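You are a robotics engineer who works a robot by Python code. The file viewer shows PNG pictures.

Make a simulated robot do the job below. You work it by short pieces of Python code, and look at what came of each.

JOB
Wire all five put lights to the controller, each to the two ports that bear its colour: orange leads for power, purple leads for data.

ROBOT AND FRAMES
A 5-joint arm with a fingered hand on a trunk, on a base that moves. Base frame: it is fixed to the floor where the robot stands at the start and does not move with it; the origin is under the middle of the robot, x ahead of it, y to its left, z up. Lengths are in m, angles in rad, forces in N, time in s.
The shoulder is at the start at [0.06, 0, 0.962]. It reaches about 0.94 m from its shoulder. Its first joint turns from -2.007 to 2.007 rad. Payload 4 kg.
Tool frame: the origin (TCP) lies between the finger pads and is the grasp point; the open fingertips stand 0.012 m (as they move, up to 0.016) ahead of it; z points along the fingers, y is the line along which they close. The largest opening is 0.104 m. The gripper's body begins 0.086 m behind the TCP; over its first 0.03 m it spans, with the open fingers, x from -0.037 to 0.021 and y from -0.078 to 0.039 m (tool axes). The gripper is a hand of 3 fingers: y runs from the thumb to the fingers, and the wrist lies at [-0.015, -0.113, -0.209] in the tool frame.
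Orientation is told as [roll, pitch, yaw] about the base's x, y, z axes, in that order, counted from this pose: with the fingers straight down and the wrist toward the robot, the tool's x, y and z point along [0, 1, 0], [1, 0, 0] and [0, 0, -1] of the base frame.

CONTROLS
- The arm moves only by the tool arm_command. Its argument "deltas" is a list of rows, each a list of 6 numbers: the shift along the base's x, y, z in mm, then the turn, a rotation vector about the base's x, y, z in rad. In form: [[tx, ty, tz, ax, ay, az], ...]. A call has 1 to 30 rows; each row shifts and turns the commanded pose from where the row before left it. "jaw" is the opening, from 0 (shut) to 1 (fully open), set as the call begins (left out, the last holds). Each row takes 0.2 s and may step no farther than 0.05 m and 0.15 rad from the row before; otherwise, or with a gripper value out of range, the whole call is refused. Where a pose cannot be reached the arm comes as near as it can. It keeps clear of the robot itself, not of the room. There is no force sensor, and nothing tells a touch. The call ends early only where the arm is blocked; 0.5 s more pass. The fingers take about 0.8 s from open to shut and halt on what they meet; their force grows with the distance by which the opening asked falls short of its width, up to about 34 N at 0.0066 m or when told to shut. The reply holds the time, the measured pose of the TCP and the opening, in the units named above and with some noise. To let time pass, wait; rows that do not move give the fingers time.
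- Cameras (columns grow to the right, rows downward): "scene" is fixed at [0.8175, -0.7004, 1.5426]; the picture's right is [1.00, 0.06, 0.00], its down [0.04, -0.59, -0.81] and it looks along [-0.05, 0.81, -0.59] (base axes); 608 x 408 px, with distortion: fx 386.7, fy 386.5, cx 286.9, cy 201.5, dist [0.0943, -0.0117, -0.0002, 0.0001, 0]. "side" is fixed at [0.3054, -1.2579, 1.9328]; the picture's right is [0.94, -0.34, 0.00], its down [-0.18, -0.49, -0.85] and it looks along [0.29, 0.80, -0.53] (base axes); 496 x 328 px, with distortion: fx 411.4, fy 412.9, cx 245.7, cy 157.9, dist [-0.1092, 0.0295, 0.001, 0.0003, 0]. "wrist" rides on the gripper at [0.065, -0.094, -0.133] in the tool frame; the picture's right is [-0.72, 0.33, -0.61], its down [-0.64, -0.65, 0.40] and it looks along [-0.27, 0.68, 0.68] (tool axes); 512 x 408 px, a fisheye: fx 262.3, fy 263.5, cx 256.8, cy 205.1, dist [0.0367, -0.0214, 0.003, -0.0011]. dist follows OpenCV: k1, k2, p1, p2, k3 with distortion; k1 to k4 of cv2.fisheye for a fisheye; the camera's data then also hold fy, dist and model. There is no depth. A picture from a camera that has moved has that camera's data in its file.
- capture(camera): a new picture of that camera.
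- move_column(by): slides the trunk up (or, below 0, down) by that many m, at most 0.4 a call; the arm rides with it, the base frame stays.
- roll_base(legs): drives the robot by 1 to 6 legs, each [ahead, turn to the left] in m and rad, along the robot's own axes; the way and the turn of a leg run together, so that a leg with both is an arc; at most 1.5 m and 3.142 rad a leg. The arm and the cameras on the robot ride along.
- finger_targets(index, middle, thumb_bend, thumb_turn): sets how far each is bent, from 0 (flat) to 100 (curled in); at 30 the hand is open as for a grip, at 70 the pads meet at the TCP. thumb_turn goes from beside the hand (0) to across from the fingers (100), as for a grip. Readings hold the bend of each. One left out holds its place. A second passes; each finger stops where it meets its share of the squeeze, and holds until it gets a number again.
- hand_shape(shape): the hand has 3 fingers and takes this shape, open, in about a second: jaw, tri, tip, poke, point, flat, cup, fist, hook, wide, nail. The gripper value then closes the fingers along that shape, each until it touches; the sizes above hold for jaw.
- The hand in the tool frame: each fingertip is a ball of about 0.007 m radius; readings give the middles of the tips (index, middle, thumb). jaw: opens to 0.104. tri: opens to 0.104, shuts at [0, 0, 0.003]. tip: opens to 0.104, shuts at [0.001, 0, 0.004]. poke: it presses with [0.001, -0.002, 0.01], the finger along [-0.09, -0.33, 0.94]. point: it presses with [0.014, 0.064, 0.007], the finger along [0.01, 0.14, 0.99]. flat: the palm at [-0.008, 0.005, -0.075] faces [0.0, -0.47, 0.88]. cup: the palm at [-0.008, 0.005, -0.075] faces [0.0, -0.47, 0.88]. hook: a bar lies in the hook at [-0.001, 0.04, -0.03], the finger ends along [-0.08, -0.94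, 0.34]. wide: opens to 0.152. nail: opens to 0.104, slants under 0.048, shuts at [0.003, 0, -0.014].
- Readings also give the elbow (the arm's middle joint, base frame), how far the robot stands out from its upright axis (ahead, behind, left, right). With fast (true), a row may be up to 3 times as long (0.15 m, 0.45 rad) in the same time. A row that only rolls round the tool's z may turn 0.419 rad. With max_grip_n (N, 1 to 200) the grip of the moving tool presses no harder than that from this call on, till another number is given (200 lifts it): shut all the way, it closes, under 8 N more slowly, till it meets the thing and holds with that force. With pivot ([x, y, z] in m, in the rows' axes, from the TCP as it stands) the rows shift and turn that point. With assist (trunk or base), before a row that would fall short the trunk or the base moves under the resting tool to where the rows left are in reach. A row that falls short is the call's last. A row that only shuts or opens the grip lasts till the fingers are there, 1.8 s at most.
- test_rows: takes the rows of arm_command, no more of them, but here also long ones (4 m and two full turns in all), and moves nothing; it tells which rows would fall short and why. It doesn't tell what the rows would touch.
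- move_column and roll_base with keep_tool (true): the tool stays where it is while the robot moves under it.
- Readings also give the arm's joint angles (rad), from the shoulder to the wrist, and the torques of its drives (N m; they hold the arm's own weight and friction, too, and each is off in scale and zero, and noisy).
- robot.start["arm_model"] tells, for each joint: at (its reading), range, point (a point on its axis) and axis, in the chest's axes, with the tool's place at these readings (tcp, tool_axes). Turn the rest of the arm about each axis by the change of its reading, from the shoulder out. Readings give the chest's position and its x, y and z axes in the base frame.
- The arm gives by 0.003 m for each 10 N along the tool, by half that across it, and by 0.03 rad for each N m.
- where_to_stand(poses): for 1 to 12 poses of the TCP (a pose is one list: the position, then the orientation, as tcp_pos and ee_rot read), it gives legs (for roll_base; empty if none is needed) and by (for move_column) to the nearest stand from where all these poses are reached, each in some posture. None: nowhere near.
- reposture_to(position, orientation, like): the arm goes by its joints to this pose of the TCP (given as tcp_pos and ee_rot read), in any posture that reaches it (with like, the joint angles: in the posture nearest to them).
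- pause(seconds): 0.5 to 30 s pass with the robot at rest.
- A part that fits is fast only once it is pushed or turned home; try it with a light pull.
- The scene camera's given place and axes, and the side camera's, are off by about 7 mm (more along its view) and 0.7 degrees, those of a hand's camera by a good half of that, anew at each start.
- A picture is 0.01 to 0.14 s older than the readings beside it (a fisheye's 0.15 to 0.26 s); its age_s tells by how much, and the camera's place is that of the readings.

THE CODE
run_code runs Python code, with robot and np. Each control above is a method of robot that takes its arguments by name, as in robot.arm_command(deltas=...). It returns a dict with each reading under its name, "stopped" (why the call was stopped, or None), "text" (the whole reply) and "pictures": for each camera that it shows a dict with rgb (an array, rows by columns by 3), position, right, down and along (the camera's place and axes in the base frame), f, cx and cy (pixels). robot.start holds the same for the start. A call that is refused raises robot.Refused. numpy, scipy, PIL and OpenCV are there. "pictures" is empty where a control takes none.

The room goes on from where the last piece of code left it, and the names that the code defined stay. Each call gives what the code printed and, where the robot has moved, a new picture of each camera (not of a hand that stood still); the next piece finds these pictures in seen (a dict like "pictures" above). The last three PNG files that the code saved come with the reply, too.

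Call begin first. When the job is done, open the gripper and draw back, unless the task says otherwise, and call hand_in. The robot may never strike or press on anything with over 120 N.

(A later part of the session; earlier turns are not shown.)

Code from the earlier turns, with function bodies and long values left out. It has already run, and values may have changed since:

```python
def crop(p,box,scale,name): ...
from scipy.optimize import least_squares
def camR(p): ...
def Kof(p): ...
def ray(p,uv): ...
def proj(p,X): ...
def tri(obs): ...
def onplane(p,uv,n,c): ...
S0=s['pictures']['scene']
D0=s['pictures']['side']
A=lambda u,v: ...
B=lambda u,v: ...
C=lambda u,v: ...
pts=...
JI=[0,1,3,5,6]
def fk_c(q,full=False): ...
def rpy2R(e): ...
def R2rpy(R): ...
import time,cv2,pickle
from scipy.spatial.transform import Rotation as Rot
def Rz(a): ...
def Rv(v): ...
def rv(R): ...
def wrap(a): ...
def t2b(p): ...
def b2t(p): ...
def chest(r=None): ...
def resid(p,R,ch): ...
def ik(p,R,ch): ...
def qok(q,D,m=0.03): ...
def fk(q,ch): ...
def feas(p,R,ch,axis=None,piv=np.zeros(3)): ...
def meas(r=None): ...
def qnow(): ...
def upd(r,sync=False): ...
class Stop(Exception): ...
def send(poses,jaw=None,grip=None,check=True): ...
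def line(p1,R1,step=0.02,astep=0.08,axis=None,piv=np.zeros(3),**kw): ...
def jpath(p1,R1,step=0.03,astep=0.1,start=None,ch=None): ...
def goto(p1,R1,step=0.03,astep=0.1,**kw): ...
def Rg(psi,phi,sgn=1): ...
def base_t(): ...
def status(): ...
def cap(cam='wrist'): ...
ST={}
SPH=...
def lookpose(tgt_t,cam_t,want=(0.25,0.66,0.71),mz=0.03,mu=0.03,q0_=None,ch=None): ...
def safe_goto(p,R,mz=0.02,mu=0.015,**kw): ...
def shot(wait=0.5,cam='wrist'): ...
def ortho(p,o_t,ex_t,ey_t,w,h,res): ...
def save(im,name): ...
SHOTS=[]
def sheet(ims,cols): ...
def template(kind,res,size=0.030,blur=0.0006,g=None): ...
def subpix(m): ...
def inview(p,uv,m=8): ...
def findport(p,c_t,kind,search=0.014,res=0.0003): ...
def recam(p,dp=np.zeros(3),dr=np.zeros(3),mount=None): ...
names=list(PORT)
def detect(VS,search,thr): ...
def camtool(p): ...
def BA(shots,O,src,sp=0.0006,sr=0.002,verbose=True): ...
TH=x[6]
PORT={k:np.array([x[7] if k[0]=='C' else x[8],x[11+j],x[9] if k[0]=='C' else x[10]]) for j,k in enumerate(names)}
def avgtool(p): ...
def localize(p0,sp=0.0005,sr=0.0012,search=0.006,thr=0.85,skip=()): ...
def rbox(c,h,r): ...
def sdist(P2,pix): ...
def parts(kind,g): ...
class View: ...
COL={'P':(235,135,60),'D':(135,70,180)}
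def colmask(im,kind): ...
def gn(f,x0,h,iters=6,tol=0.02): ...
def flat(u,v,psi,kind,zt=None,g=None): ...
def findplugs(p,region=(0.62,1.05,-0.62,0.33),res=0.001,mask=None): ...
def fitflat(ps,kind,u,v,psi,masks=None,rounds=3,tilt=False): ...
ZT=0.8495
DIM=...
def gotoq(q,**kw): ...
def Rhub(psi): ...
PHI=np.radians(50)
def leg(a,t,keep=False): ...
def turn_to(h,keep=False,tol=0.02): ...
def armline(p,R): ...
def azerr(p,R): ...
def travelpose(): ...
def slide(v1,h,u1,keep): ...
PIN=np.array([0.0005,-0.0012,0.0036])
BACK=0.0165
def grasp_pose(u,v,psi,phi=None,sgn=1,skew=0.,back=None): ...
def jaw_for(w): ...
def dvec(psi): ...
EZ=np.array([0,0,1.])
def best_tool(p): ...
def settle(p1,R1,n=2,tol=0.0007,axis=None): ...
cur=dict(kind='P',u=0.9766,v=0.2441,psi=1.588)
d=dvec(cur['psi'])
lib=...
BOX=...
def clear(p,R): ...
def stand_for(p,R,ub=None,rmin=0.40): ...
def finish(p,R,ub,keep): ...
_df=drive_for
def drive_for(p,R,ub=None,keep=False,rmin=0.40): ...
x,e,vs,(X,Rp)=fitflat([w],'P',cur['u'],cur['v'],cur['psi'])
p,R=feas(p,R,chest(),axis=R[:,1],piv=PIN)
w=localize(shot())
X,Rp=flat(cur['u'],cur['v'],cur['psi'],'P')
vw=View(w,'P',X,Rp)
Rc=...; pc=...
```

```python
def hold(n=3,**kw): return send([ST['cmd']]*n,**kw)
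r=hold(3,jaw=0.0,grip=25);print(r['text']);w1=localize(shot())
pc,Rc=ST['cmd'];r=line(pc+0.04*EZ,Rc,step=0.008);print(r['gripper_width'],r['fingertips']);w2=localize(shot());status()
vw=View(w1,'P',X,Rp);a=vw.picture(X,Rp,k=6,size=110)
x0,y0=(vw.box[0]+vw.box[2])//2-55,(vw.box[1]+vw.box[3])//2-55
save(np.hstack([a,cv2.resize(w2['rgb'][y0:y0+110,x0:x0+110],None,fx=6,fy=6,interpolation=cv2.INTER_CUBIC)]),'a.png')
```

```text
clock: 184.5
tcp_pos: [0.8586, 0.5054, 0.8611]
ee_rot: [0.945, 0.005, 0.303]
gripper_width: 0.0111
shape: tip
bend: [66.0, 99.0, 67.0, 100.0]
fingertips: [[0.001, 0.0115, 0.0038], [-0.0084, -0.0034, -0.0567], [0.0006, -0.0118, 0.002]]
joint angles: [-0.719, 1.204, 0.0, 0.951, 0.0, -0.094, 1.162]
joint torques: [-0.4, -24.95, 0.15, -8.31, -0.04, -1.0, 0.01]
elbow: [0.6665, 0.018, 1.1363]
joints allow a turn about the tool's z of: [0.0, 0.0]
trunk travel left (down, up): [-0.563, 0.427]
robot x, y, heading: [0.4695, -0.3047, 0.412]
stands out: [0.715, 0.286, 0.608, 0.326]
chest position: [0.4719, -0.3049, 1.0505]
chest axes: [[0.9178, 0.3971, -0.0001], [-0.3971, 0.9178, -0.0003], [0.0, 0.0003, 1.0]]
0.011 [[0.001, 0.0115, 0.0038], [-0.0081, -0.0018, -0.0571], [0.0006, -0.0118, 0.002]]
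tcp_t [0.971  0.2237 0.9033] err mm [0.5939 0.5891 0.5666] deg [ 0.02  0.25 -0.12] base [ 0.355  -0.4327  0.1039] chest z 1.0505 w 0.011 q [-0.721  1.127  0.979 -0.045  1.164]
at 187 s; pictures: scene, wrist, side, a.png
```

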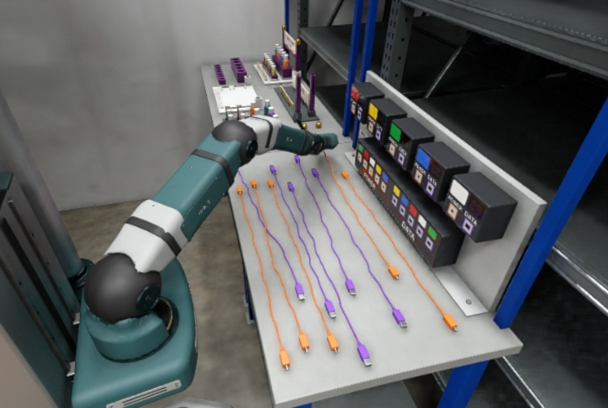

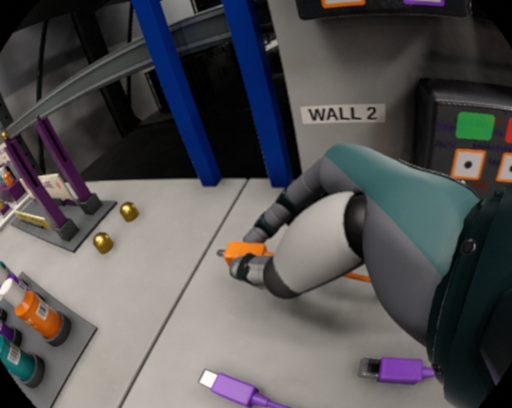

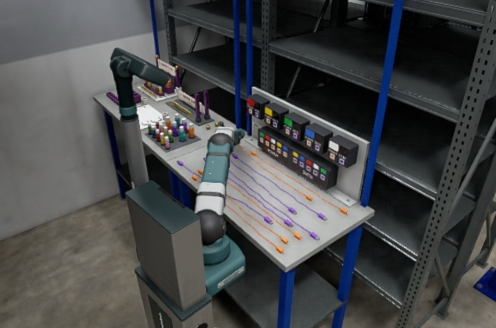

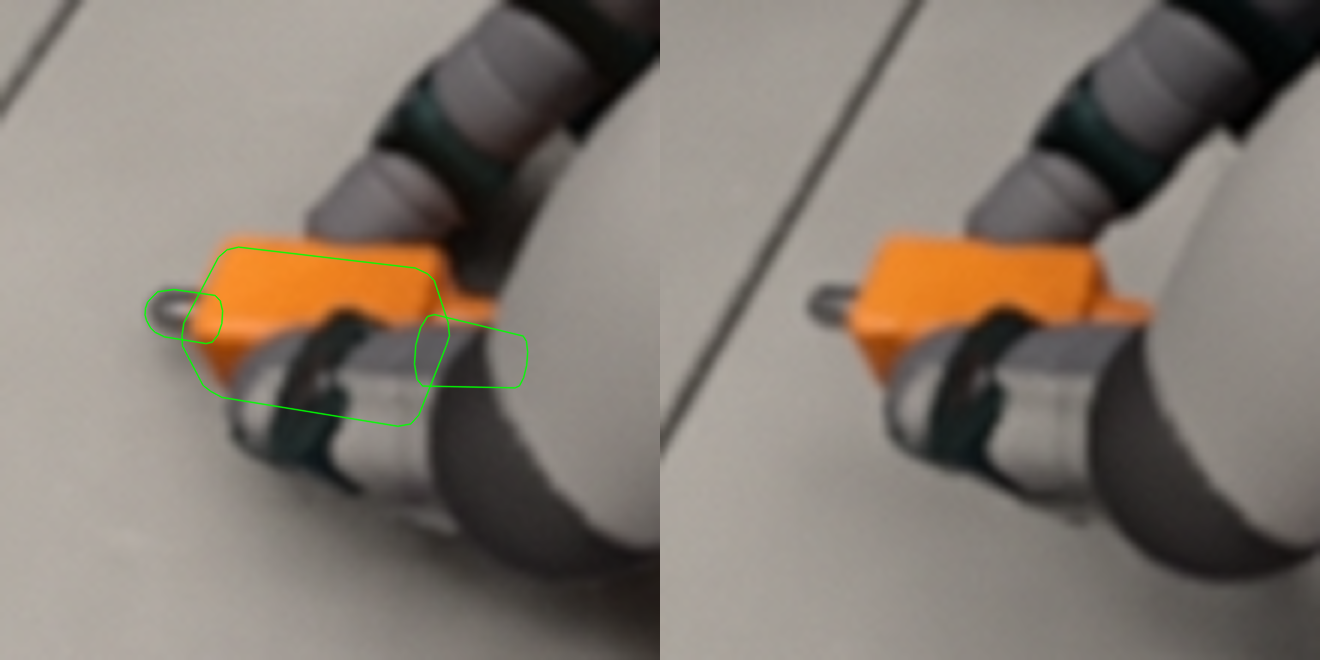

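```python
print(x0,y0)
th=np.array([(228,425),(230,385),(252,345),(288,325),(322,320),(343,306),(375,312),(392,323),(492,315),(503,270),(540,170),(600,85),(660,40),(660,660),(228,660)])/6+[x0,y0]
THUMB=cv2.fillPoly(np.zeros((408,512),np.uint8),[(th*16).astype(np.int32)],1,8,4);THUMB=cv2.dilate(THUMB,np.ones((4,4),np.uint8))>0
lib=r'''
YC=np.array([[.57735,.57735,.57735],[.70711,0,-.70711],[-.40825,.8165,-.40825]])
class HView(View):
    """as View; brightness counts only away from the fingers"""
    def setup(s,X,R,tipw=0.5,bodyw=0.3):
        g=DIM[s.kind];P=parts(s.kind,g);dt=sdist(s.pr(P[0][0]@R.T+X),s.pix);db=sdist(s.pr(P[1][0]@R.T+X),s.pix)
        s.lw=np.where(db<-2.0,bodyw,0.04);s.lw[(dt<4)&(db>-2)]=tipw;s.J=s.I@YC.T;return s
    def res(s,X,R,g=None,keep=False):
        A=s.design(X,R,g);lab=np.array(s.lab);c0=np.zeros((len(lab),3));c0[lab==0]=120;c0[(lab==1)|(lab==2)]=COL[s.kind];c0[lab==4]=160;c0=c0@YC.T
        E=np.zeros_like(s.J);M=np.zeros_like(s.J)
        for ch,w,lam in ((slice(0,1),s.w*s.lw,0.01),(slice(1,3),s.w,np.where((lab==0)|(lab==3),3.,0.05))):
            Aw=A*w[:,None];C=c0[:,ch]+np.linalg.solve(Aw.T@Aw+lam*np.eye(len(lab)),Aw.T@((s.J[:,ch]-A@c0[:,ch])*w[:,None]))
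            M[:,ch]=A@C
        E=s.J-M;E[:,0]*=s.lw
        if keep: s.model=M@YC;s.E=E
        return (E*s.w[:,None]).ravel()
def nominal_hold(phi=None):
    phi=PHI if phi is None else phi;c,s_=np.cos(phi),np.sin(phi);Rh=np.array([[c,0,s_],[0,-1,0],[s_,0,-c]]).T
    return np.array([0.0008,-0.0002,0.003])+Rh@[BACK,0,-0.003],Rh
def fithold(w,kind,h0,prior=None,tipw=0.5,sa=0.10,sp=0.002,ymid=-0.0002,sy=0.0003,mask=None):
    """pose of the held plug in the tool frame"""
    tp,tR=w['tool2'];prior=prior or h0;pc=np.array([-BACK,0,0.003])
    def hp(x):
        Rh=h0[1]@Rv(x[3:]);return h0[0]+h0[1]@(pc+x[:3])-Rh@pc,Rh
    def wp(x):
        a,b=hp(x);return tp+tR@a,tR@b
    def pri(x):
        a,b=hp(x);c=a+b@pc;n=b[:,1];k=50.
        return k*np.r_[(c-prior[0]-prior[1]@pc)/sp,rv(prior[1].T@b)/sa,(n@(np.array([0.0008,ymid,0.003])-c))/sy]
    x=np.zeros(6)
    for k,(mg,sg) in enumerate([(7,1.8),(5,1.2),(4,1.05),(4,1.05)]):
        v=HView(w,kind,*wp(x),margin=mg,mask=THUMB if mask is None else mask).setup(*wp(x),tipw=tipw);v.sig=sg
        if k: v.reweight(*wp(x),c=18.)
        x,r,H=gn(lambda x:np.r_[v.res(*wp(x)),pri(x)],x,[3e-5]*3+[1e-3]*3,iters=8)
    sd=np.sqrt(np.diag(np.linalg.inv(H)))*20*np.array([0.03]*3+[0.0573]*3)
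    return hp(x),np.sqrt(np.mean(r[:-7]**2)),v,sd
def showhold(h,kind):
    n=nominal_hold();e=Rot.from_matrix(n[1].T@h[1]).as_euler('xyz',degrees=True)
    return 'shoulder %s tip %s roll,pitch,yaw %s'%((n[1].T@(h[0]-n[0])*1000).round(2),(n[1].T@(h[0]+h[1][:,0]*DIM[kind]['T']-n[0])*1000).round(2),e.round(1))
def holdpic(v,w,h,k=7,size=80):
    tp,tR=w['tool2'];X,R=tp+tR@h[0],tR@h[1];a=v.picture(X,R,k=k,size=size);v.res(X,R,keep=True)
    x0,y0,x1,y1=v.box;x0,y0=(x0+x1)//2-size//2,(y0+y1)//2-size//2;o=[a]
    for val in (v.model,128+3*v.E@YC):
        im=np.zeros((size,size,3),np.uint8);im[v.uv[:,1]-y0,v.uv[:,0]-x0]=np.clip(val,0,255);o.append(cv2.resize(im,None,fx=k,fy=k,interpolation=cv2.INTER_NEAREST))
    return np.hstack(o)
'''
open('lib12.py','w').write(lib);exec(lib)
h0=nominal_hold(np.radians(54));ims=[]
for w in (w1,w2):
    h,e,v,sd=fithold(w,'P',h0);print(showhold(h,'P'),e,sd);ims.append(holdpic(v,w,h,k=6))
    tp,tR=w['tool2'];print(b2t(tp+tR@h[0]),Rot.from_matrix(Rz(-TH)@tR@h[1]).as_euler('xyz',degrees=True))
save(np.vstack(ims),'a.png')
```

```text
192 202
shoulder [-1.72  0.66  0.56] tip [ 7.02  1.11 -0.35] roll,pitch,yaw [-2.4  5.9  3. ] 3.898450352683831 [0.1262 0.1216 0.1593 0.8407 0.5805 0.4836]
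[0.9712 0.2408 0.8586] [-2.3268  1.8177 92.7432]
shoulder [-1.38  0.29  0.68] tip [ 7.38  0.53 -0.16] roll,pitch,yaw [-1.4  5.5  1.6] 3.913066029985937 [0.1276 0.1209 0.159  0.8307 0.5712 0.4773]
[0.9706 0.2419 0.8999] [-1.2584  1.4001 91.361 ]
at 187 s; pictures: a.png
```

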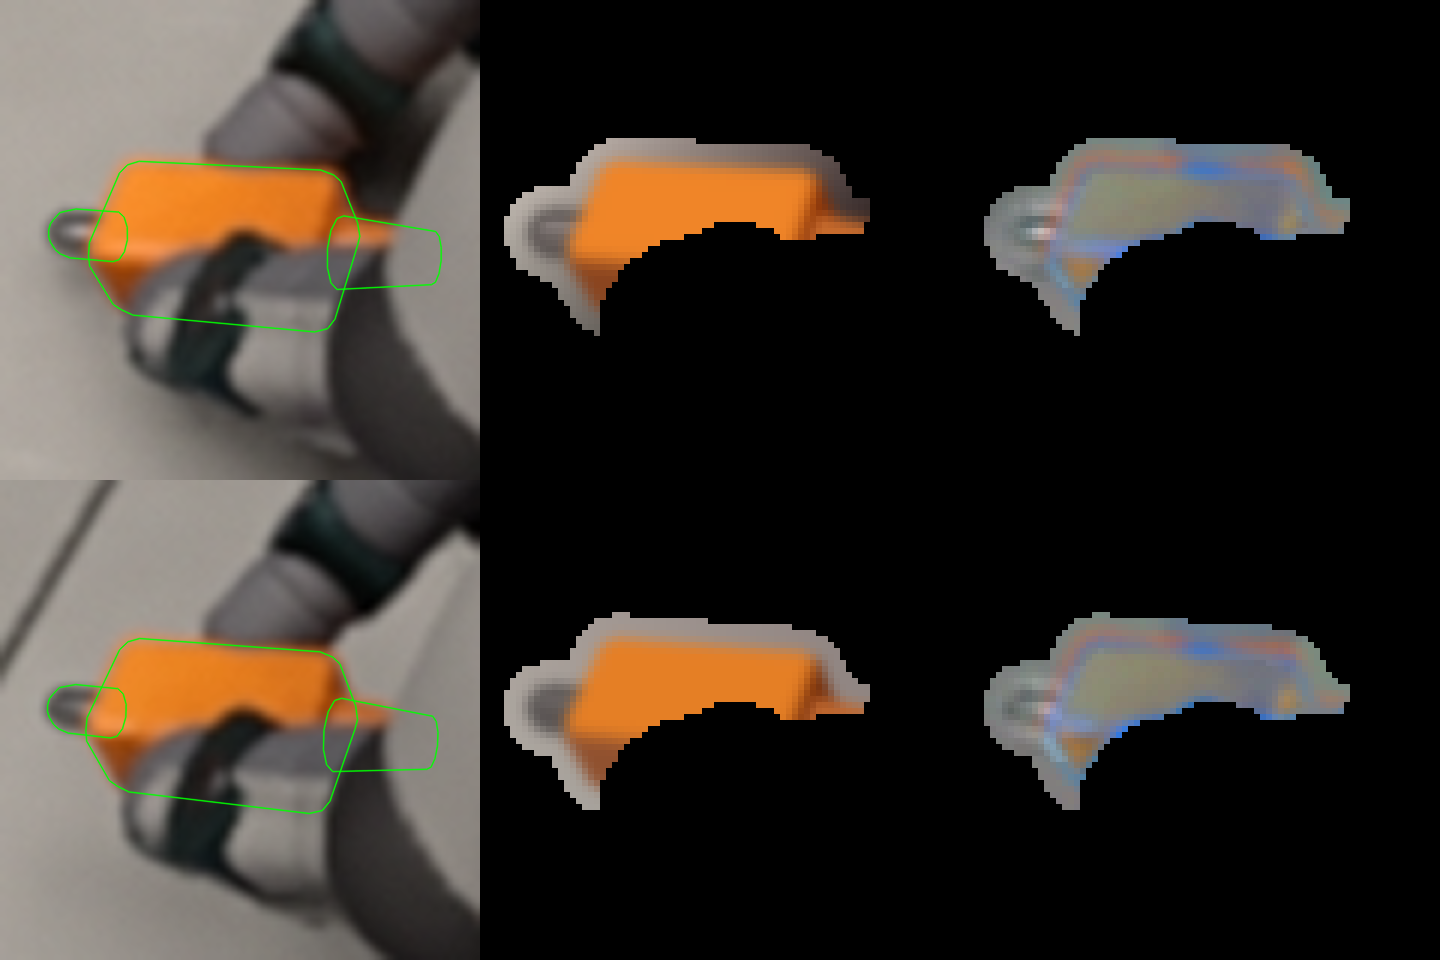

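```python
cur['h']=h;cur['port']='Cb_P'
lib=r'''
def plug_tool(h,X_t,Rp=None):
    """tool pose that puts the held plug's shoulder at X_t (table frame), level and facing the panel"""
    Rp=Rz(TH) if Rp is None else Rp;R=Rp@h[1].T;return t2b(X_t)-R@h[0],R
def port_tool(cur,gap):
    return plug_tool(cur['h'],PORT[cur['port']]-[gap+DIM[cur['kind']]['T'],0,0])
def hub(u,v,z,psi=45.):
    p,R=ST['cmd']
    if p[2]<z-0.04: line(p+(z-0.04-p[2])*EZ,R,step=0.015)
    safe_goto(t2b([u,v,z]),Rhub(np.radians(psi)),step=0.02,astep=0.07,mu=0.008)
'''
open('lib13.py','w').write(lib);exec(lib)
p,R=port_tool(cur,0.0);print(stand_for(p,R))
hub(0.76,0.0,0.98);status()
save(np.hstack([cap('scene')['rgb'],cap()['rgb']]),'a.png')
t=time.time();drive_for(p,R,keep=True);status();print(time.time()-t)
```

```text
(np.float64(0.31322588637989185), np.float64(0.4609524557775861))
tcp_t [ 0.7601 -0.0018  0.979 ] err mm [ 0.1487 -1.8335 -1.    ] deg [ 0.19 -0.07 -0.04] base [ 0.355  -0.4327  0.1039] chest z 1.0505 w 0.0101 q [-0.759  0.445  1.593  1.101  2.267]
stand [ 0.3173  0.4661 -0.0821] wanted 0.313 0.461 az err deg -0.08
tcp_t [ 0.7529 -0.0016  0.9781] err mm [0. 0. 0.] deg [0. 0. 0.] base [ 0.3173  0.4661 -0.0821] chest z 1.0505 w 0.0101 q [0.848 0.794 1.012 1.339 0.473]
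93.91934847831726
at 268 s; pictures: scene, wrist, side, a.png
```

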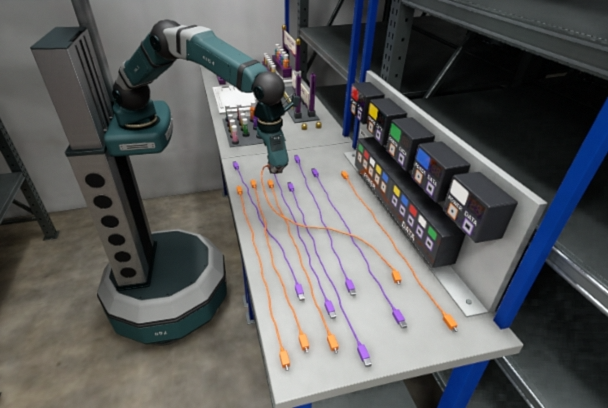

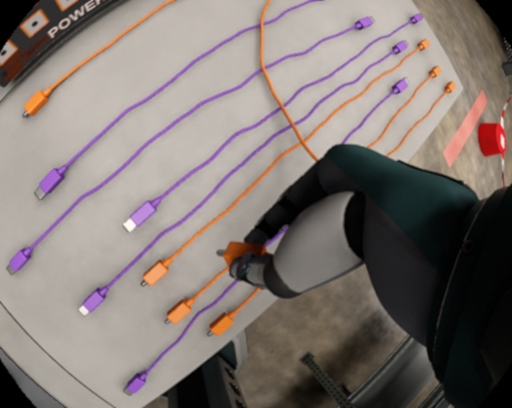

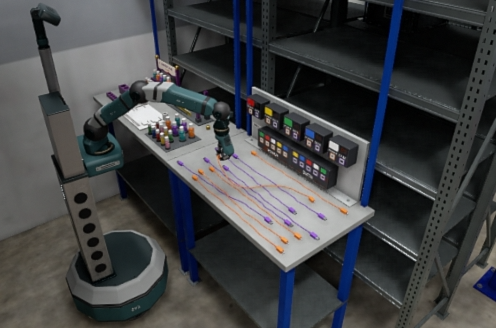

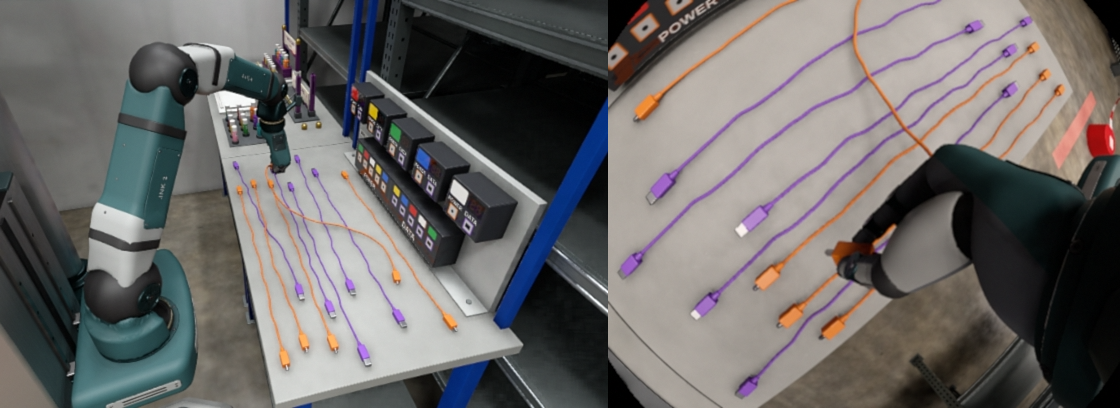

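```python
p,R=port_tool(cur,0.035);safe_goto(p+t2b([-0.03,0,0.02]),R,step=0.02,astep=0.07);line(p,R,step=0.01)
w=localize(shot());status();print(w['ports'],w['locerr'],w['locd']*1000)
h,e,v,sd=fithold(w,'P',cur['h']);print(showhold(h,'P'),e,sd);save(holdpic(v,w,h,k=6),'a.png')
tp,tR=w['tool2'];print(b2t(tp+tR@(h[0]+h[1][:,0]*DIM['P']['T']))-PORT[cur['port']],Rot.from_matrix(Rz(-TH)@tR@h[1]).as_euler('xyz',degrees=True))
def fixcam(p,x):
    o=dict(p);M=Rv(x[3:6])@Rot.from_matrix(camR(p)).as_matrix();o['position']=p['position']+x[:3];o['right'],o['down'],o['along']=M.T;return o
def calib_fixed(P0,x0):
    x=x0.copy()
    for search in (0.015,0.008,0.005):
        P=fixcam(P0,x);O=[(k,findport(P,PORT[k],k[-1],search)) for k in names];O=[(k,f) for k,f in O if f and f[1]>0.7]
        X=np.array([t2b(PORT[k]) for k,f in O]);U=np.array([f[0] for k,f in O])
        o=least_squares(lambda x:np.r_[((proj(fixcam(P0,x),X)-U)/0.1).ravel(),x[:3]/0.008,x[3:]/0.012],x,x_scale=1e-3,loss='soft_l1');x=o.x
        print(len(O),x*1000,np.sqrt(np.mean(o.fun[:-6]**2))*0.1)
    return x
XS=[]
for P0,j in ((S0,0),(D0,1)):
    X=np.array([t2b(PORT[k]) for k in names]);U=np.array([pts[k][j] for k in names])
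    x0=least_squares(lambda x:np.r_[((proj(fixcam(P0,x),X)-U)/0.4).ravel(),x[:3]/0.008,x[3:]/0.012],np.zeros(6),x_scale=1e-3).x
    XS.append(calib_fixed(P0,x0))
sc=fixcam(cap('scene'),XS[0]);X,Rp=tp+tR@h[0],tR@h[1]
save(View(sc,'P',X,Rp).picture(X,Rp,k=12,size=70),'b.png')
```

```text
tcp_t [ 0.9937 -0.1027  0.9267] err mm [2.0122 1.6886 1.1926] deg [-0.19  0.05  0.26] base [ 0.3172  0.4661 -0.0821] chest z 1.0505 w 0.0101 q [ 0.7    1.021  1.121 -0.084  1.185]
['Lg_P', 'Lg_D', 'Lb_P', 'Lb_D', 'Lw_P', 'Cw_P', 'Cy_P', 'Cb_P', 'Cy_D', 'Cb_D', 'Cr_D', 'Cw_D', 'Cg_D'] 0.08923659361617173 [ 0.4619  0.4866 -1.319   1.7601  0.0298 -0.0544]
shoulder [-1.    0.28  1.53] tip [7.79 0.42 1.14] roll,pitch,yaw [-2.1  2.5  0.9] 4.543889239587824 [0.15   0.1219 0.1708 0.8676 0.9172 0.7128]
[-0.0327  0.0014  0.001 ] [-1.1586 -2.4393 -1.7799]
19 [ 3.5245 -2.8625  4.3939 -8.2387 -0.1237 -0.323 ] 0.04482532027443578
19 [ 3.5035 -2.8749  4.4103 -8.2466 -0.1295 -0.3404] 0.04521983669936227
19 [ 3.504  -2.8742  4.4111 -8.247  -0.1277 -0.341 ] 0.04523192578979122
14 [-1.9722 -8.2765 -1.0016 -2.8701  6.5015 -4.7305] 0.04103240200481233
14 [-2.0071 -8.2164 -1.0258 -2.8896  6.464  -4.7428] 0.04098341052526297
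14 [-2.0303 -8.2175 -0.9872 -2.9024  6.4733 -4.7564] 0.04109448616776104
at 274 s; pictures: scene, wrist, side, a.png, b.png
```

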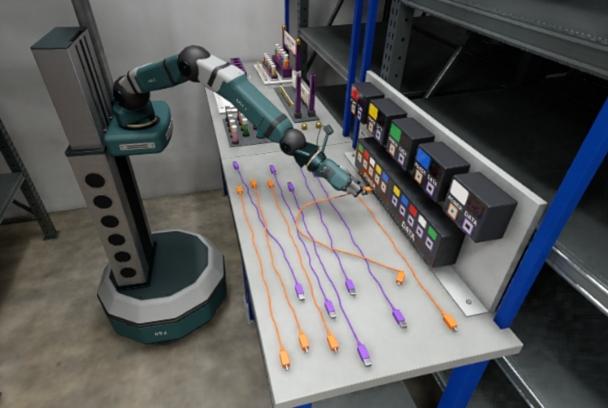

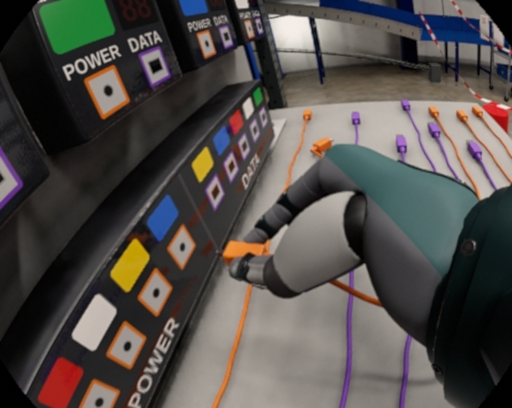

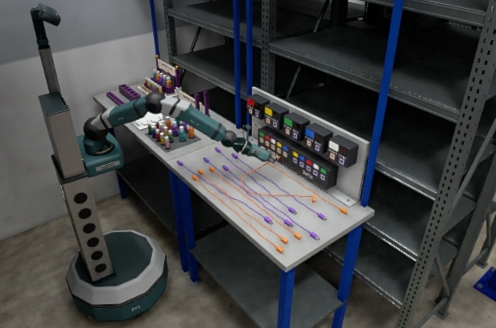

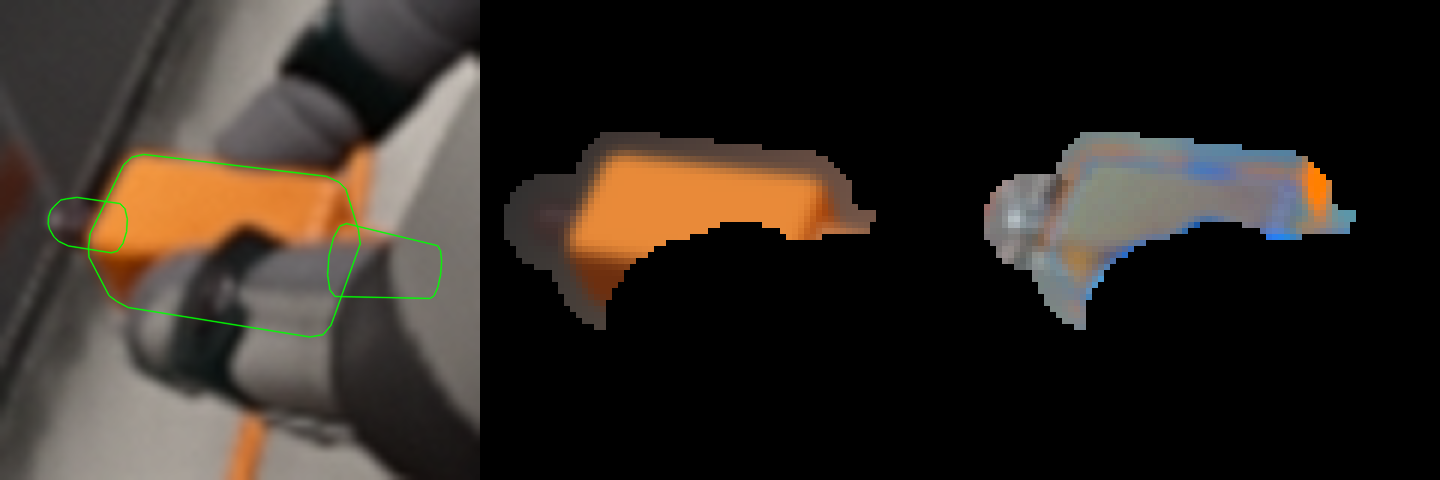

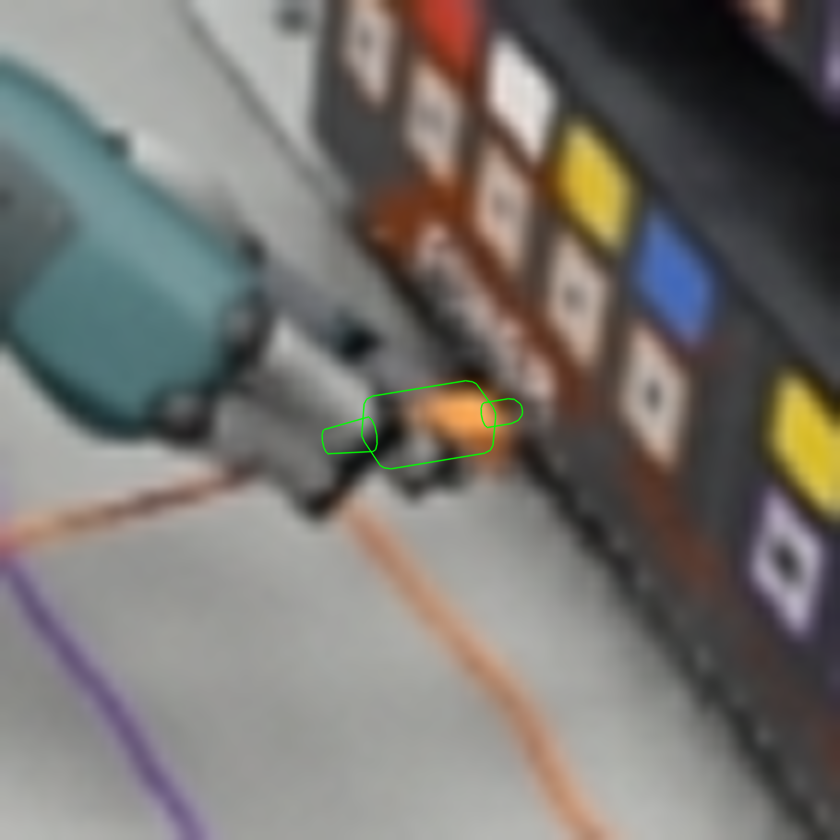

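```python
lib=r'''
YMID=0.0014
def tipstate(cur,w,h=None):
    h=h or cur['h'];tp,tR=w['tool2'];T=DIM[cur['kind']]['T']
    return (b2t(tp+tR@(h[0]+h[1][:,0]*T))-PORT[cur['port']]),Rot.from_matrix(Rz(-TH)@tR@h[1]).as_euler('xyz',degrees=True)
def tippiv(cur): return cur['h'][0]+cur['h'][1][:,0]*DIM[cur['kind']]['T']
def nudge(cur,d_t,rot_t=None,step=0.004,**kw):
    """shift the commanded pose (table frame) and turn it about the plug's tip"""
    pc,Rc=ST['cmd'];piv=tippiv(cur);R1=Rc if rot_t is None else Rv(t2b(rot_t))@Rc
    wt=np.diag([1.,0.5,0.5]) if cur['kind']=='D' else np.diag([1.,0.15,0.15])
    return line(pc+Rc@piv+t2b(d_t)-R1@piv,R1,step=step,piv=piv,axis=Rz(TH)@wt@Rz(-TH),**kw)
def scenepic(cur,w,k=12,size=40,n=1):
    tp,tR=w['tool2'];h=cur['h'];X,Rp=tp+tR@h[0],tR@h[1];sc=fixcam(cap('scene'),XS[0])
    if n>1: sc['rgb']=np.mean([sc['rgb']]+[cap('scene')['rgb'] for i in range(n-1)],0).astype(np.uint8)
    return View(sc,cur['kind'],X,Rp).picture(X,Rp,k=k,size=size),sc
'''
open('lib14.py','w').write(lib);exec(lib)
h,e,v,sd=fithold(w,'P',cur['h'],ymid=YMID,sy=0.0001);cur['h']=h;print(showhold(h,'P'),e)
tip,ang=tipstate(cur,w);print(tip*1000,ang)
nudge(cur,np.array([-0.010,0,0])-tip,-np.radians(ang))
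w=localize(shot());print(w['ports'],w['locerr'],w['locd']*1000)
h,e,v,sd=fithold(w,'P',cur['h'],ymid=YMID,sy=0.0001);cur['h']=h;print(showhold(h,'P'),e)
tip,ang=tipstate(cur,w);print(tip*1000,ang);status()
a,sc=scenepic(cur,w,n=3)
save(np.hstack([holdpic(v,w,h,k=6)[:,:480],a]),'a.png')
```

```text
shoulder [ 0.29 -1.26 -0.52] tip [ 9.08 -1.04 -0.86] roll,pitch,yaw [-2.1  2.2  1.4] 4.604324677310509
[-31.3014  -0.079   -0.8999] [-1.1937 -2.7584 -1.2926]
['Lg_P', 'Lg_D', 'Lb_P', 'Lb_D', 'Lw_P', 'Cw_P', 'Cy_P', 'Cb_P', 'Cy_D', 'Cb_D', 'Cr_D', 'Cw_D'] 0.0810137469347552 [ 0.3121  0.5691 -0.0582  0.1778 -1.9113  0.8277]
shoulder [ 0.27 -1.12 -0.38] tip [ 9.06 -0.8  -0.65] roll,pitch,yaw [-2.4  1.8  2.1] 4.871045818289276
[-10.1399   0.1214   0.1658] [ 0.0654 -0.6733  0.5666]
tcp_t [ 1.0139 -0.1032  0.9283] err mm [0.7163 1.9937 0.4928] deg [ 0.09 -0.03  0.12] base [ 0.3172  0.4661 -0.0821] chest z 1.0505 w 0.0101 q [0.682 1.082 0.962 0.068 1.173]
at 277 s; pictures: scene, wrist, side, a.png
```

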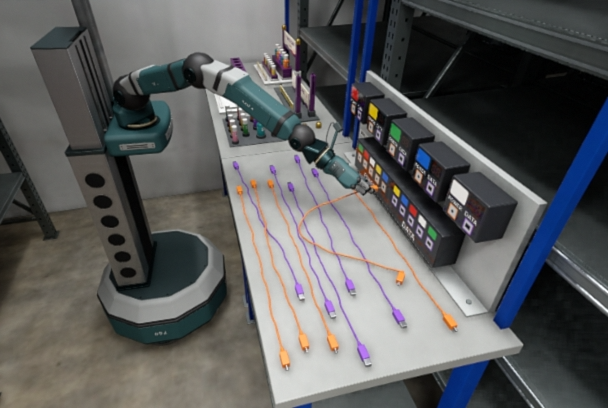

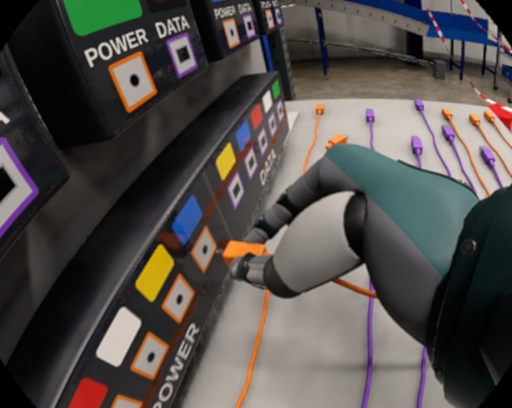

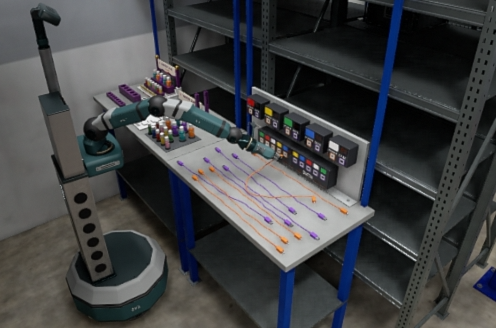

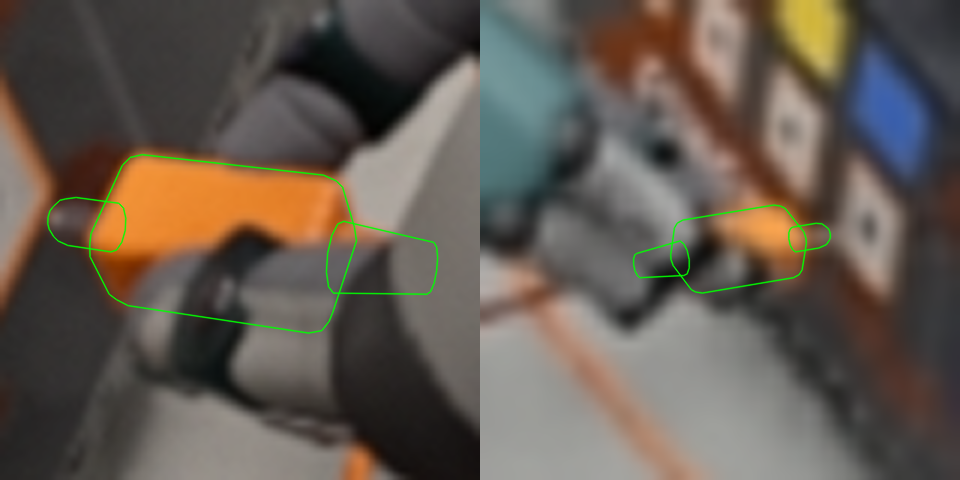

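```python
lib=r'''
def look(cur,fit=True,wait=0.5,tipw=0.3):
    w=localize(shot(wait),skip=(cur['port'],) if cur.get('near') else ());SHOTS.pop()
    if fit:
        h,e,v,sd=fithold(w,cur['kind'],cur['h'],ymid=YMID,sy=0.0001,tipw=tipw)
    else: h,e,v=cur['h'],0,None
    tip,ang=tipstate(cur,w,h);tip0,_=tipstate(cur,w)
    print('tip',(tip*1000).round(2),'ang',ang.round(1),'| by hand',(tip0*1000).round(2),'| fit %.1f n%d'%(e,len(w['ports'])),'lag',(b2t(w['tool2'][0]-ST['cmd'][0])*1000).round(1),'tq',[ST['r']['joint torques'][i] for i in JI],'w',ST['r']['gripper_width'])
    return w,h,v,tip,ang
'''
open('lib15.py','w').write(lib);exec(lib)
cur['near']=True;ims=[]
nudge(cur,np.array([-0.002,0,0])-tip)
for i in range(3):
    w,h,v,tip,ang=look(cur);ims.append(holdpic(v,w,h,k=5)[:,:400])
    if i<2: nudge(cur,[0.003,0,0] if i else np.array([0.001,0,0])-tip,step=0.002)
save(np.hstack(ims),'a.png')
```

```text
tip [-1.87  0.3   0.28] ang [ 0.2 -1.   0.1] | by hand [-1.92  0.55  0.19] | fit 4.6 n10 lag [ 2.   2.6 -0.1] tq [-0.31, -24.77, -8.66, -1.03, 0.01] w 0.0101
tip [0.86 0.58 2.07] ang [ 1.1 -3.9  0.7] | by hand [1.03 0.57 0.53] | fit 4.0 n9 lag [2.1 2.9 0.5] tq [-1.69, -24.24, -8.6, -1.03, 0.0] w 0.0101
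tip [1.82 0.55 1.98] ang [ 1.3 -4.2  0.5] | by hand [2.14 0.67 0.28] | fit 4.3 n9 lag [0.2 3.  0.3] tq [-2.69, -24.31, -8.83, -1.11, 0.02] w 0.0101
at 280 s; pictures: scene, wrist, side, a.png
```

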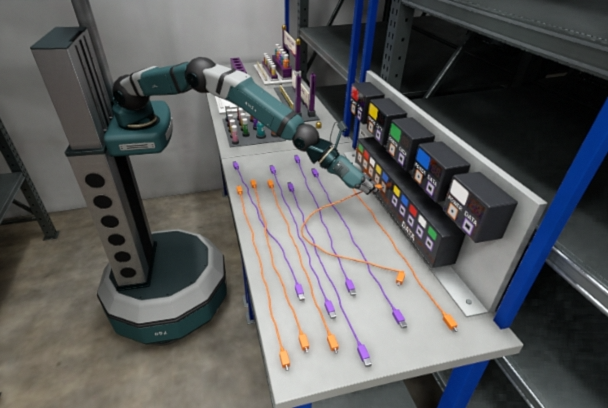

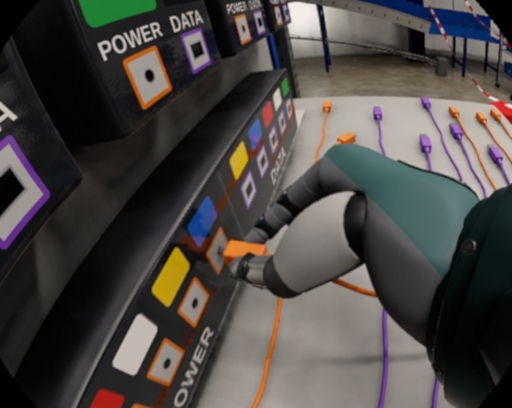

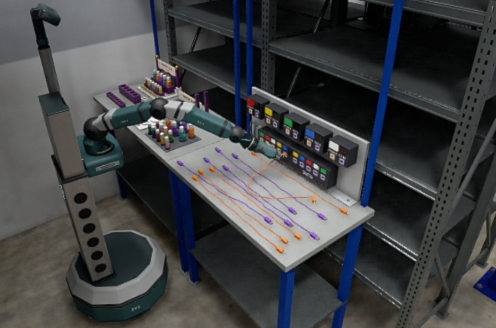

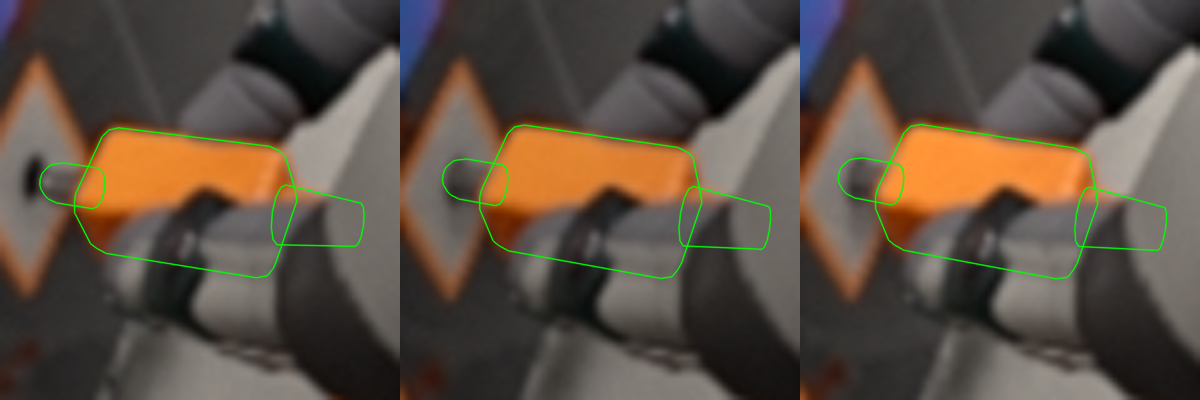

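```python
ims=[]
for i in range(4):
    nudge(cur,[0.002,0,0],step=0.002)
    w,h,v,tip,ang=look(cur,tipw=0.04);ims.append(holdpic(v,w,h,k=5)[:,:400])
    if ST['r']['joint torques'][0]<-9: break
save(np.hstack(ims),'a.png')
```

```text
tip [3.02 0.22 2.03] ang [ 0.6 -3.4  0.9] | by hand [3.73 0.24 0.88] | fit 4.1 n9 lag [-0.2  2.6  0.9] tq [-3.68, -24.47, -9.25, -1.33, 0.07] w 0.0101
tip [3.73 0.04 1.7 ] ang [-0.2 -2.5  1.2] | by hand [ 4.83 -0.06  1.05] | fit 4.1 n9 lag [-1.1  2.3  1. ] tq [-5.05, -24.5, -9.58, -1.49, 0.1] w 0.0101
tip [ 4.5  -0.15  1.48] ang [ 0.4 -0.8  1. ] | by hand [ 6.02 -0.19  1.16] | fit 4.0 n9 lag [-1.9  2.2  1.3] tq [-6.68, -24.6, -9.68, -1.65, 0.11] w 0.0105
tip [ 6.83 -0.38  0.89] ang [ 1.4  1.3 -0. ] | by hand [8.29 0.02 1.41] | fit 4.8 n9 lag [-1.6  2.4  1.6] tq [-5.44, -24.78, -9.72, -1.58, 0.1] w 0.0105
at 285 s; pictures: scene, wrist, side, a.png
```

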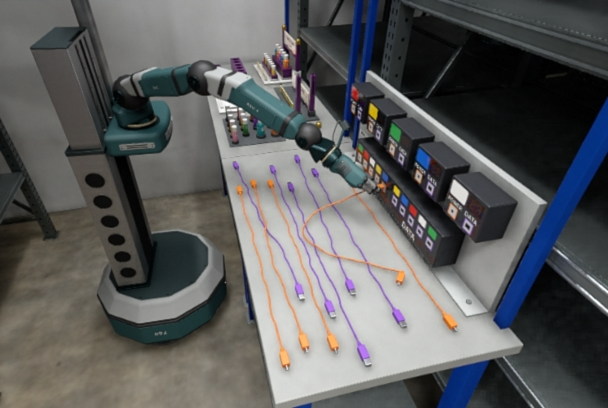

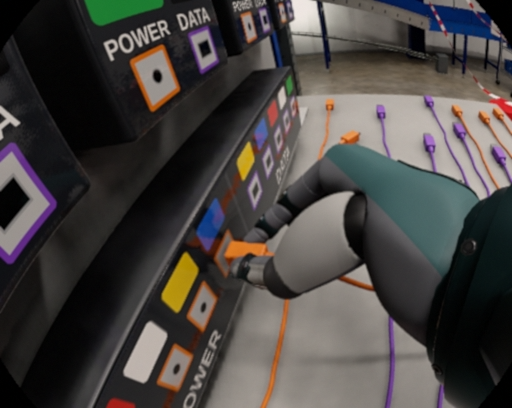

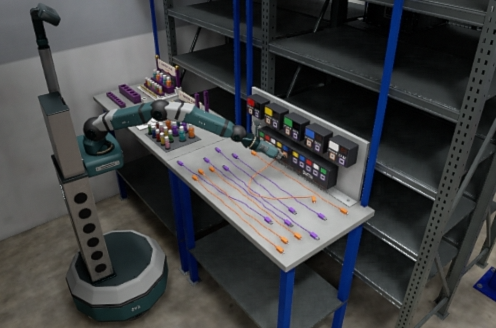

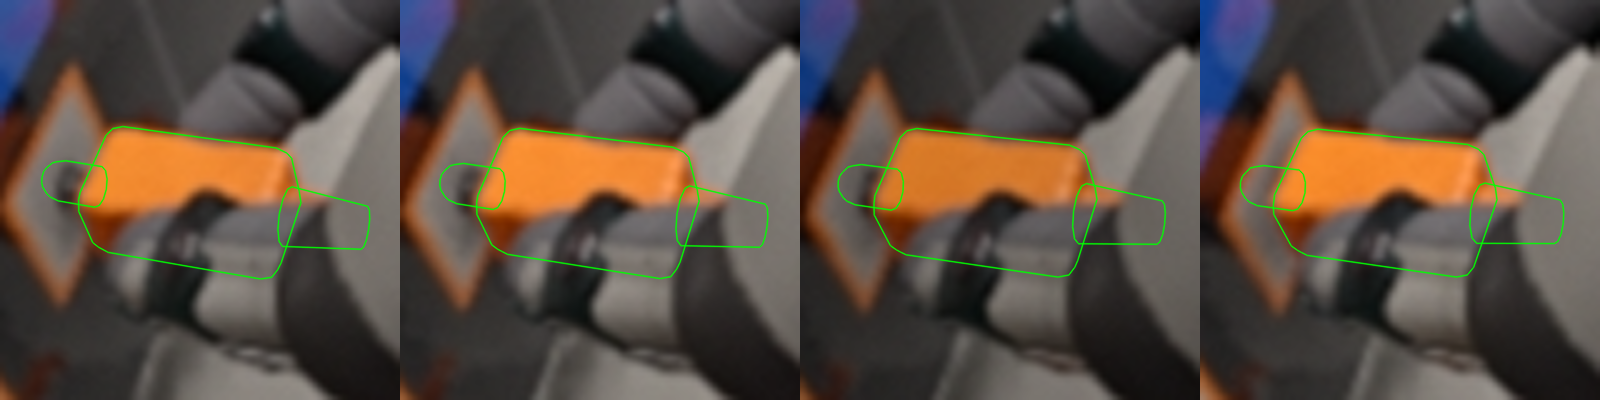

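```python
ims=[]
for i in range(4):
    nudge(cur,[0.0015,0,0],step=0.002)
    w,h,v,tip,ang=look(cur,tipw=0.04);ims.append(holdpic(v,w,h,k=5)[:,:400])
    if ST['r']['joint torques'][0]<-8.5: break
a,sc=scenepic(dict(cur,h=h),w,k=10,n=3)
save(np.hstack(ims+[a]),'a.png')
```

```text
tip [ 8.29 -0.07  1.13] ang [1.6 0.3 0.7] | by hand [9.85 0.05 1.24] | fit 4.6 n9 lag [-1.6  2.4  1.4] tq [-5.46, -24.43, -9.62, -1.55, 0.1] w 0.0106
tip [ 8.38 -0.22  0.92] ang [1.5 0.6 0.8] | by hand [10.02 -0.14  1.28] | fit 4.6 n9 lag [-2.9  2.3  1.5] tq [-5.65, -24.39, -9.76, -1.71, 0.12] w 0.0106
tip [ 8.56 -0.19  0.85] ang [1.4 0.4 1.1] | by hand [10.48 -0.25  1.38] | fit 4.5 n9 lag [-3.9  2.2  1.6] tq [-7.69, -25.69, -10.9, -2.42, 0.23] w 0.0107
tip [ 8.68 -0.29  0.73] ang [1.4 0.5 0.9] | by hand [10.67 -0.26  1.42] | fit 4.6 n9 lag [-5.3  2.2  1.6] tq [-8.44, -26.04, -11.51, -2.61, 0.29] w 0.0107
at 289 s; pictures: scene, wrist, side, a.png
```

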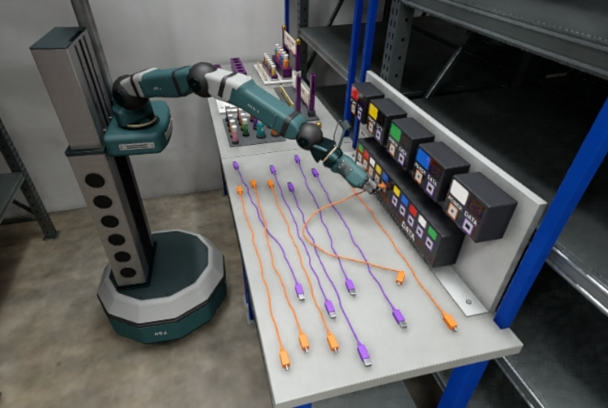

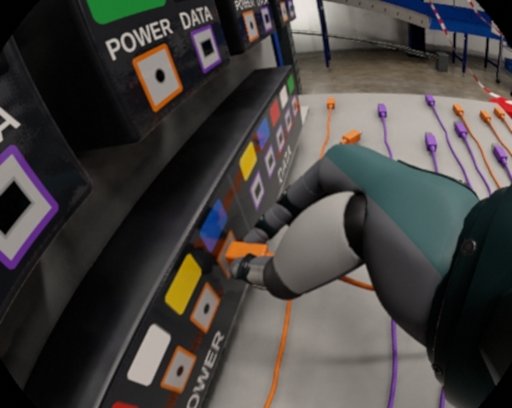

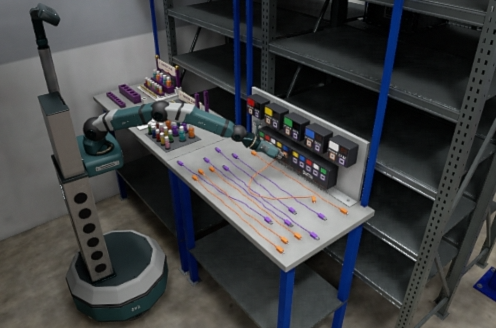

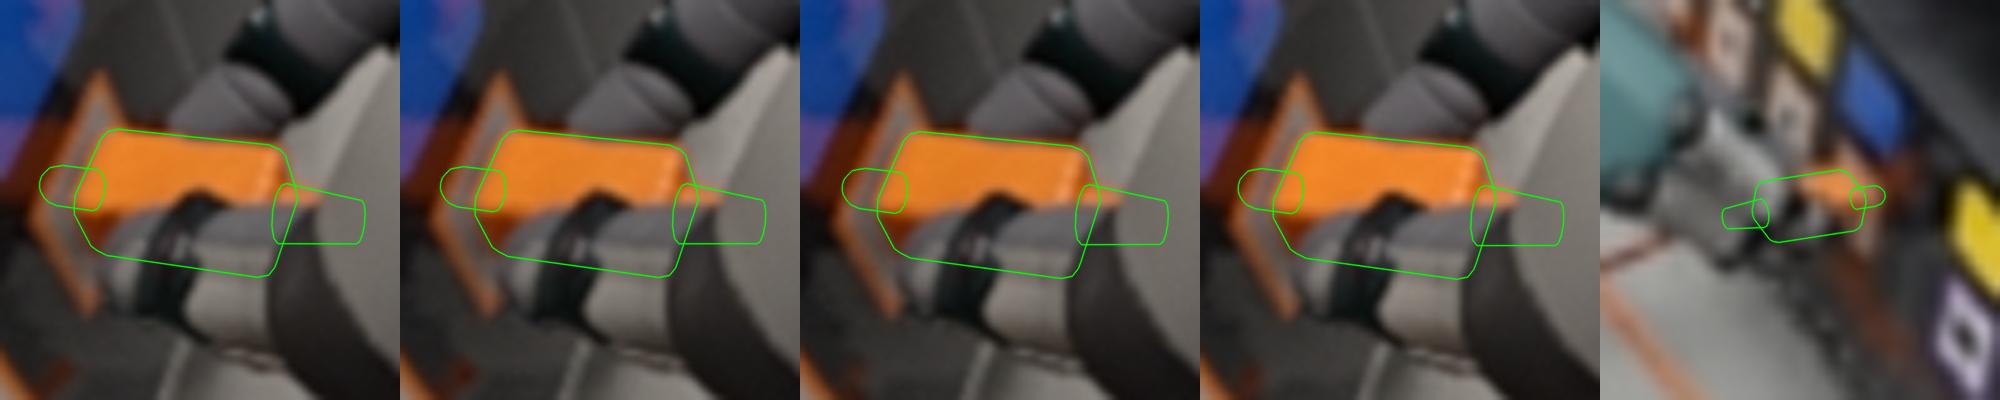

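```python
nudge(cur,[-0.006,0,0],step=0.002);w,h,v,tip,ang=look(cur,tipw=0.04)
for i in range(3):
    nudge(cur,[-0.0015,0,0],step=0.002);w,h,v,tip,ang=look(cur,tipw=0.04)
    if ST['r']['joint torques'][0]>1.2: break
```

```text
tip [ 8.71 -0.25  1.07] ang [ 3.6 -0.2 -0.6] | by hand [9.62 0.3  0.73] | fit 4.8 n8 lag [-0.3  2.7  0.9] tq [-3.99, -24.32, -9.71, -1.46, 0.13] w 0.0107
tip [ 8.66 -0.11  1.2 ] ang [ 4.  -0.5 -0.6] | by hand [9.26 0.45 0.59] | fit 5.3 n9 lag [0.8 2.8 0.7] tq [-3.07, -24.45, -8.95, -1.12, 0.08] w 0.0107
tip [8.62 0.03 1.34] ang [ 4.3 -1.  -0.4] | by hand [8.87 0.54 0.38] | fit 5.3 n9 lag [1.9 2.9 0.5] tq [-1.66, -23.26, -7.72, -0.56, -0.04] w 0.0104
tip [ 8.38 -0.14  1.39] ang [ 4.9 -1.7 -1.6] | by hand [ 8.42  0.88 -0.07] | fit 5.2 n9 lag [3.  3.2 0.1] tq [-0.22, -22.35, -6.88, -0.17, -0.11] w 0.0103
at 293 s; pictures: scene, wrist, side
```

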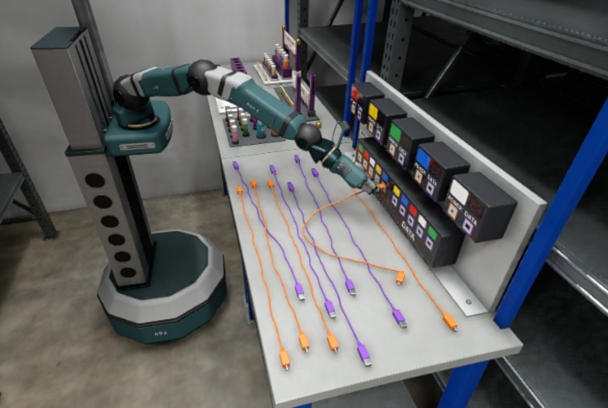

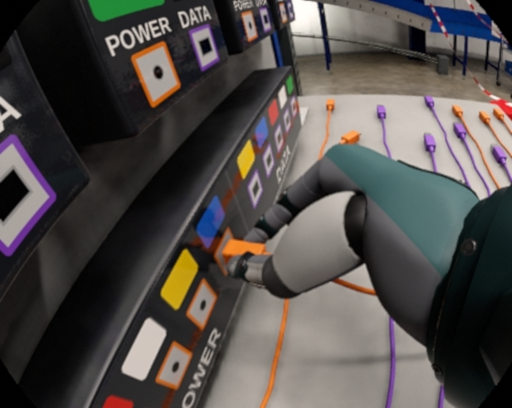

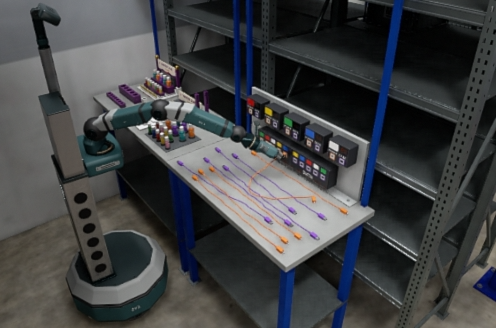

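```python
for i in range(2):
    nudge(cur,[-0.0012,0,0],step=0.002);w,h,v,tip,ang=look(cur,tipw=0.04)
    if tip[0]<0.0075: break
save(holdpic(v,w,h,k=5),'a.png')
```

```text
tip [ 8.29 -0.46  1.11] ang [ 5.4 -2.2 -2.7] | by hand [ 7.81  1.06 -0.57] | fit 5.5 n9 lag [ 3.6  3.4 -0.4] tq [1.55, -22.49, -7.08, -0.02, -0.1] w 0.0102
tip [ 8.35 -0.64  0.9 ] ang [ 4.9 -2.6 -2.8] | by hand [ 7.58  0.92 -0.74] | fit 5.3 n9 lag [ 4.5  3.2 -0.6] tq [2.38, -22.45, -6.58, 0.05, -0.17] w 0.0103
at 295 s; pictures: scene, wrist, side, a.png
```

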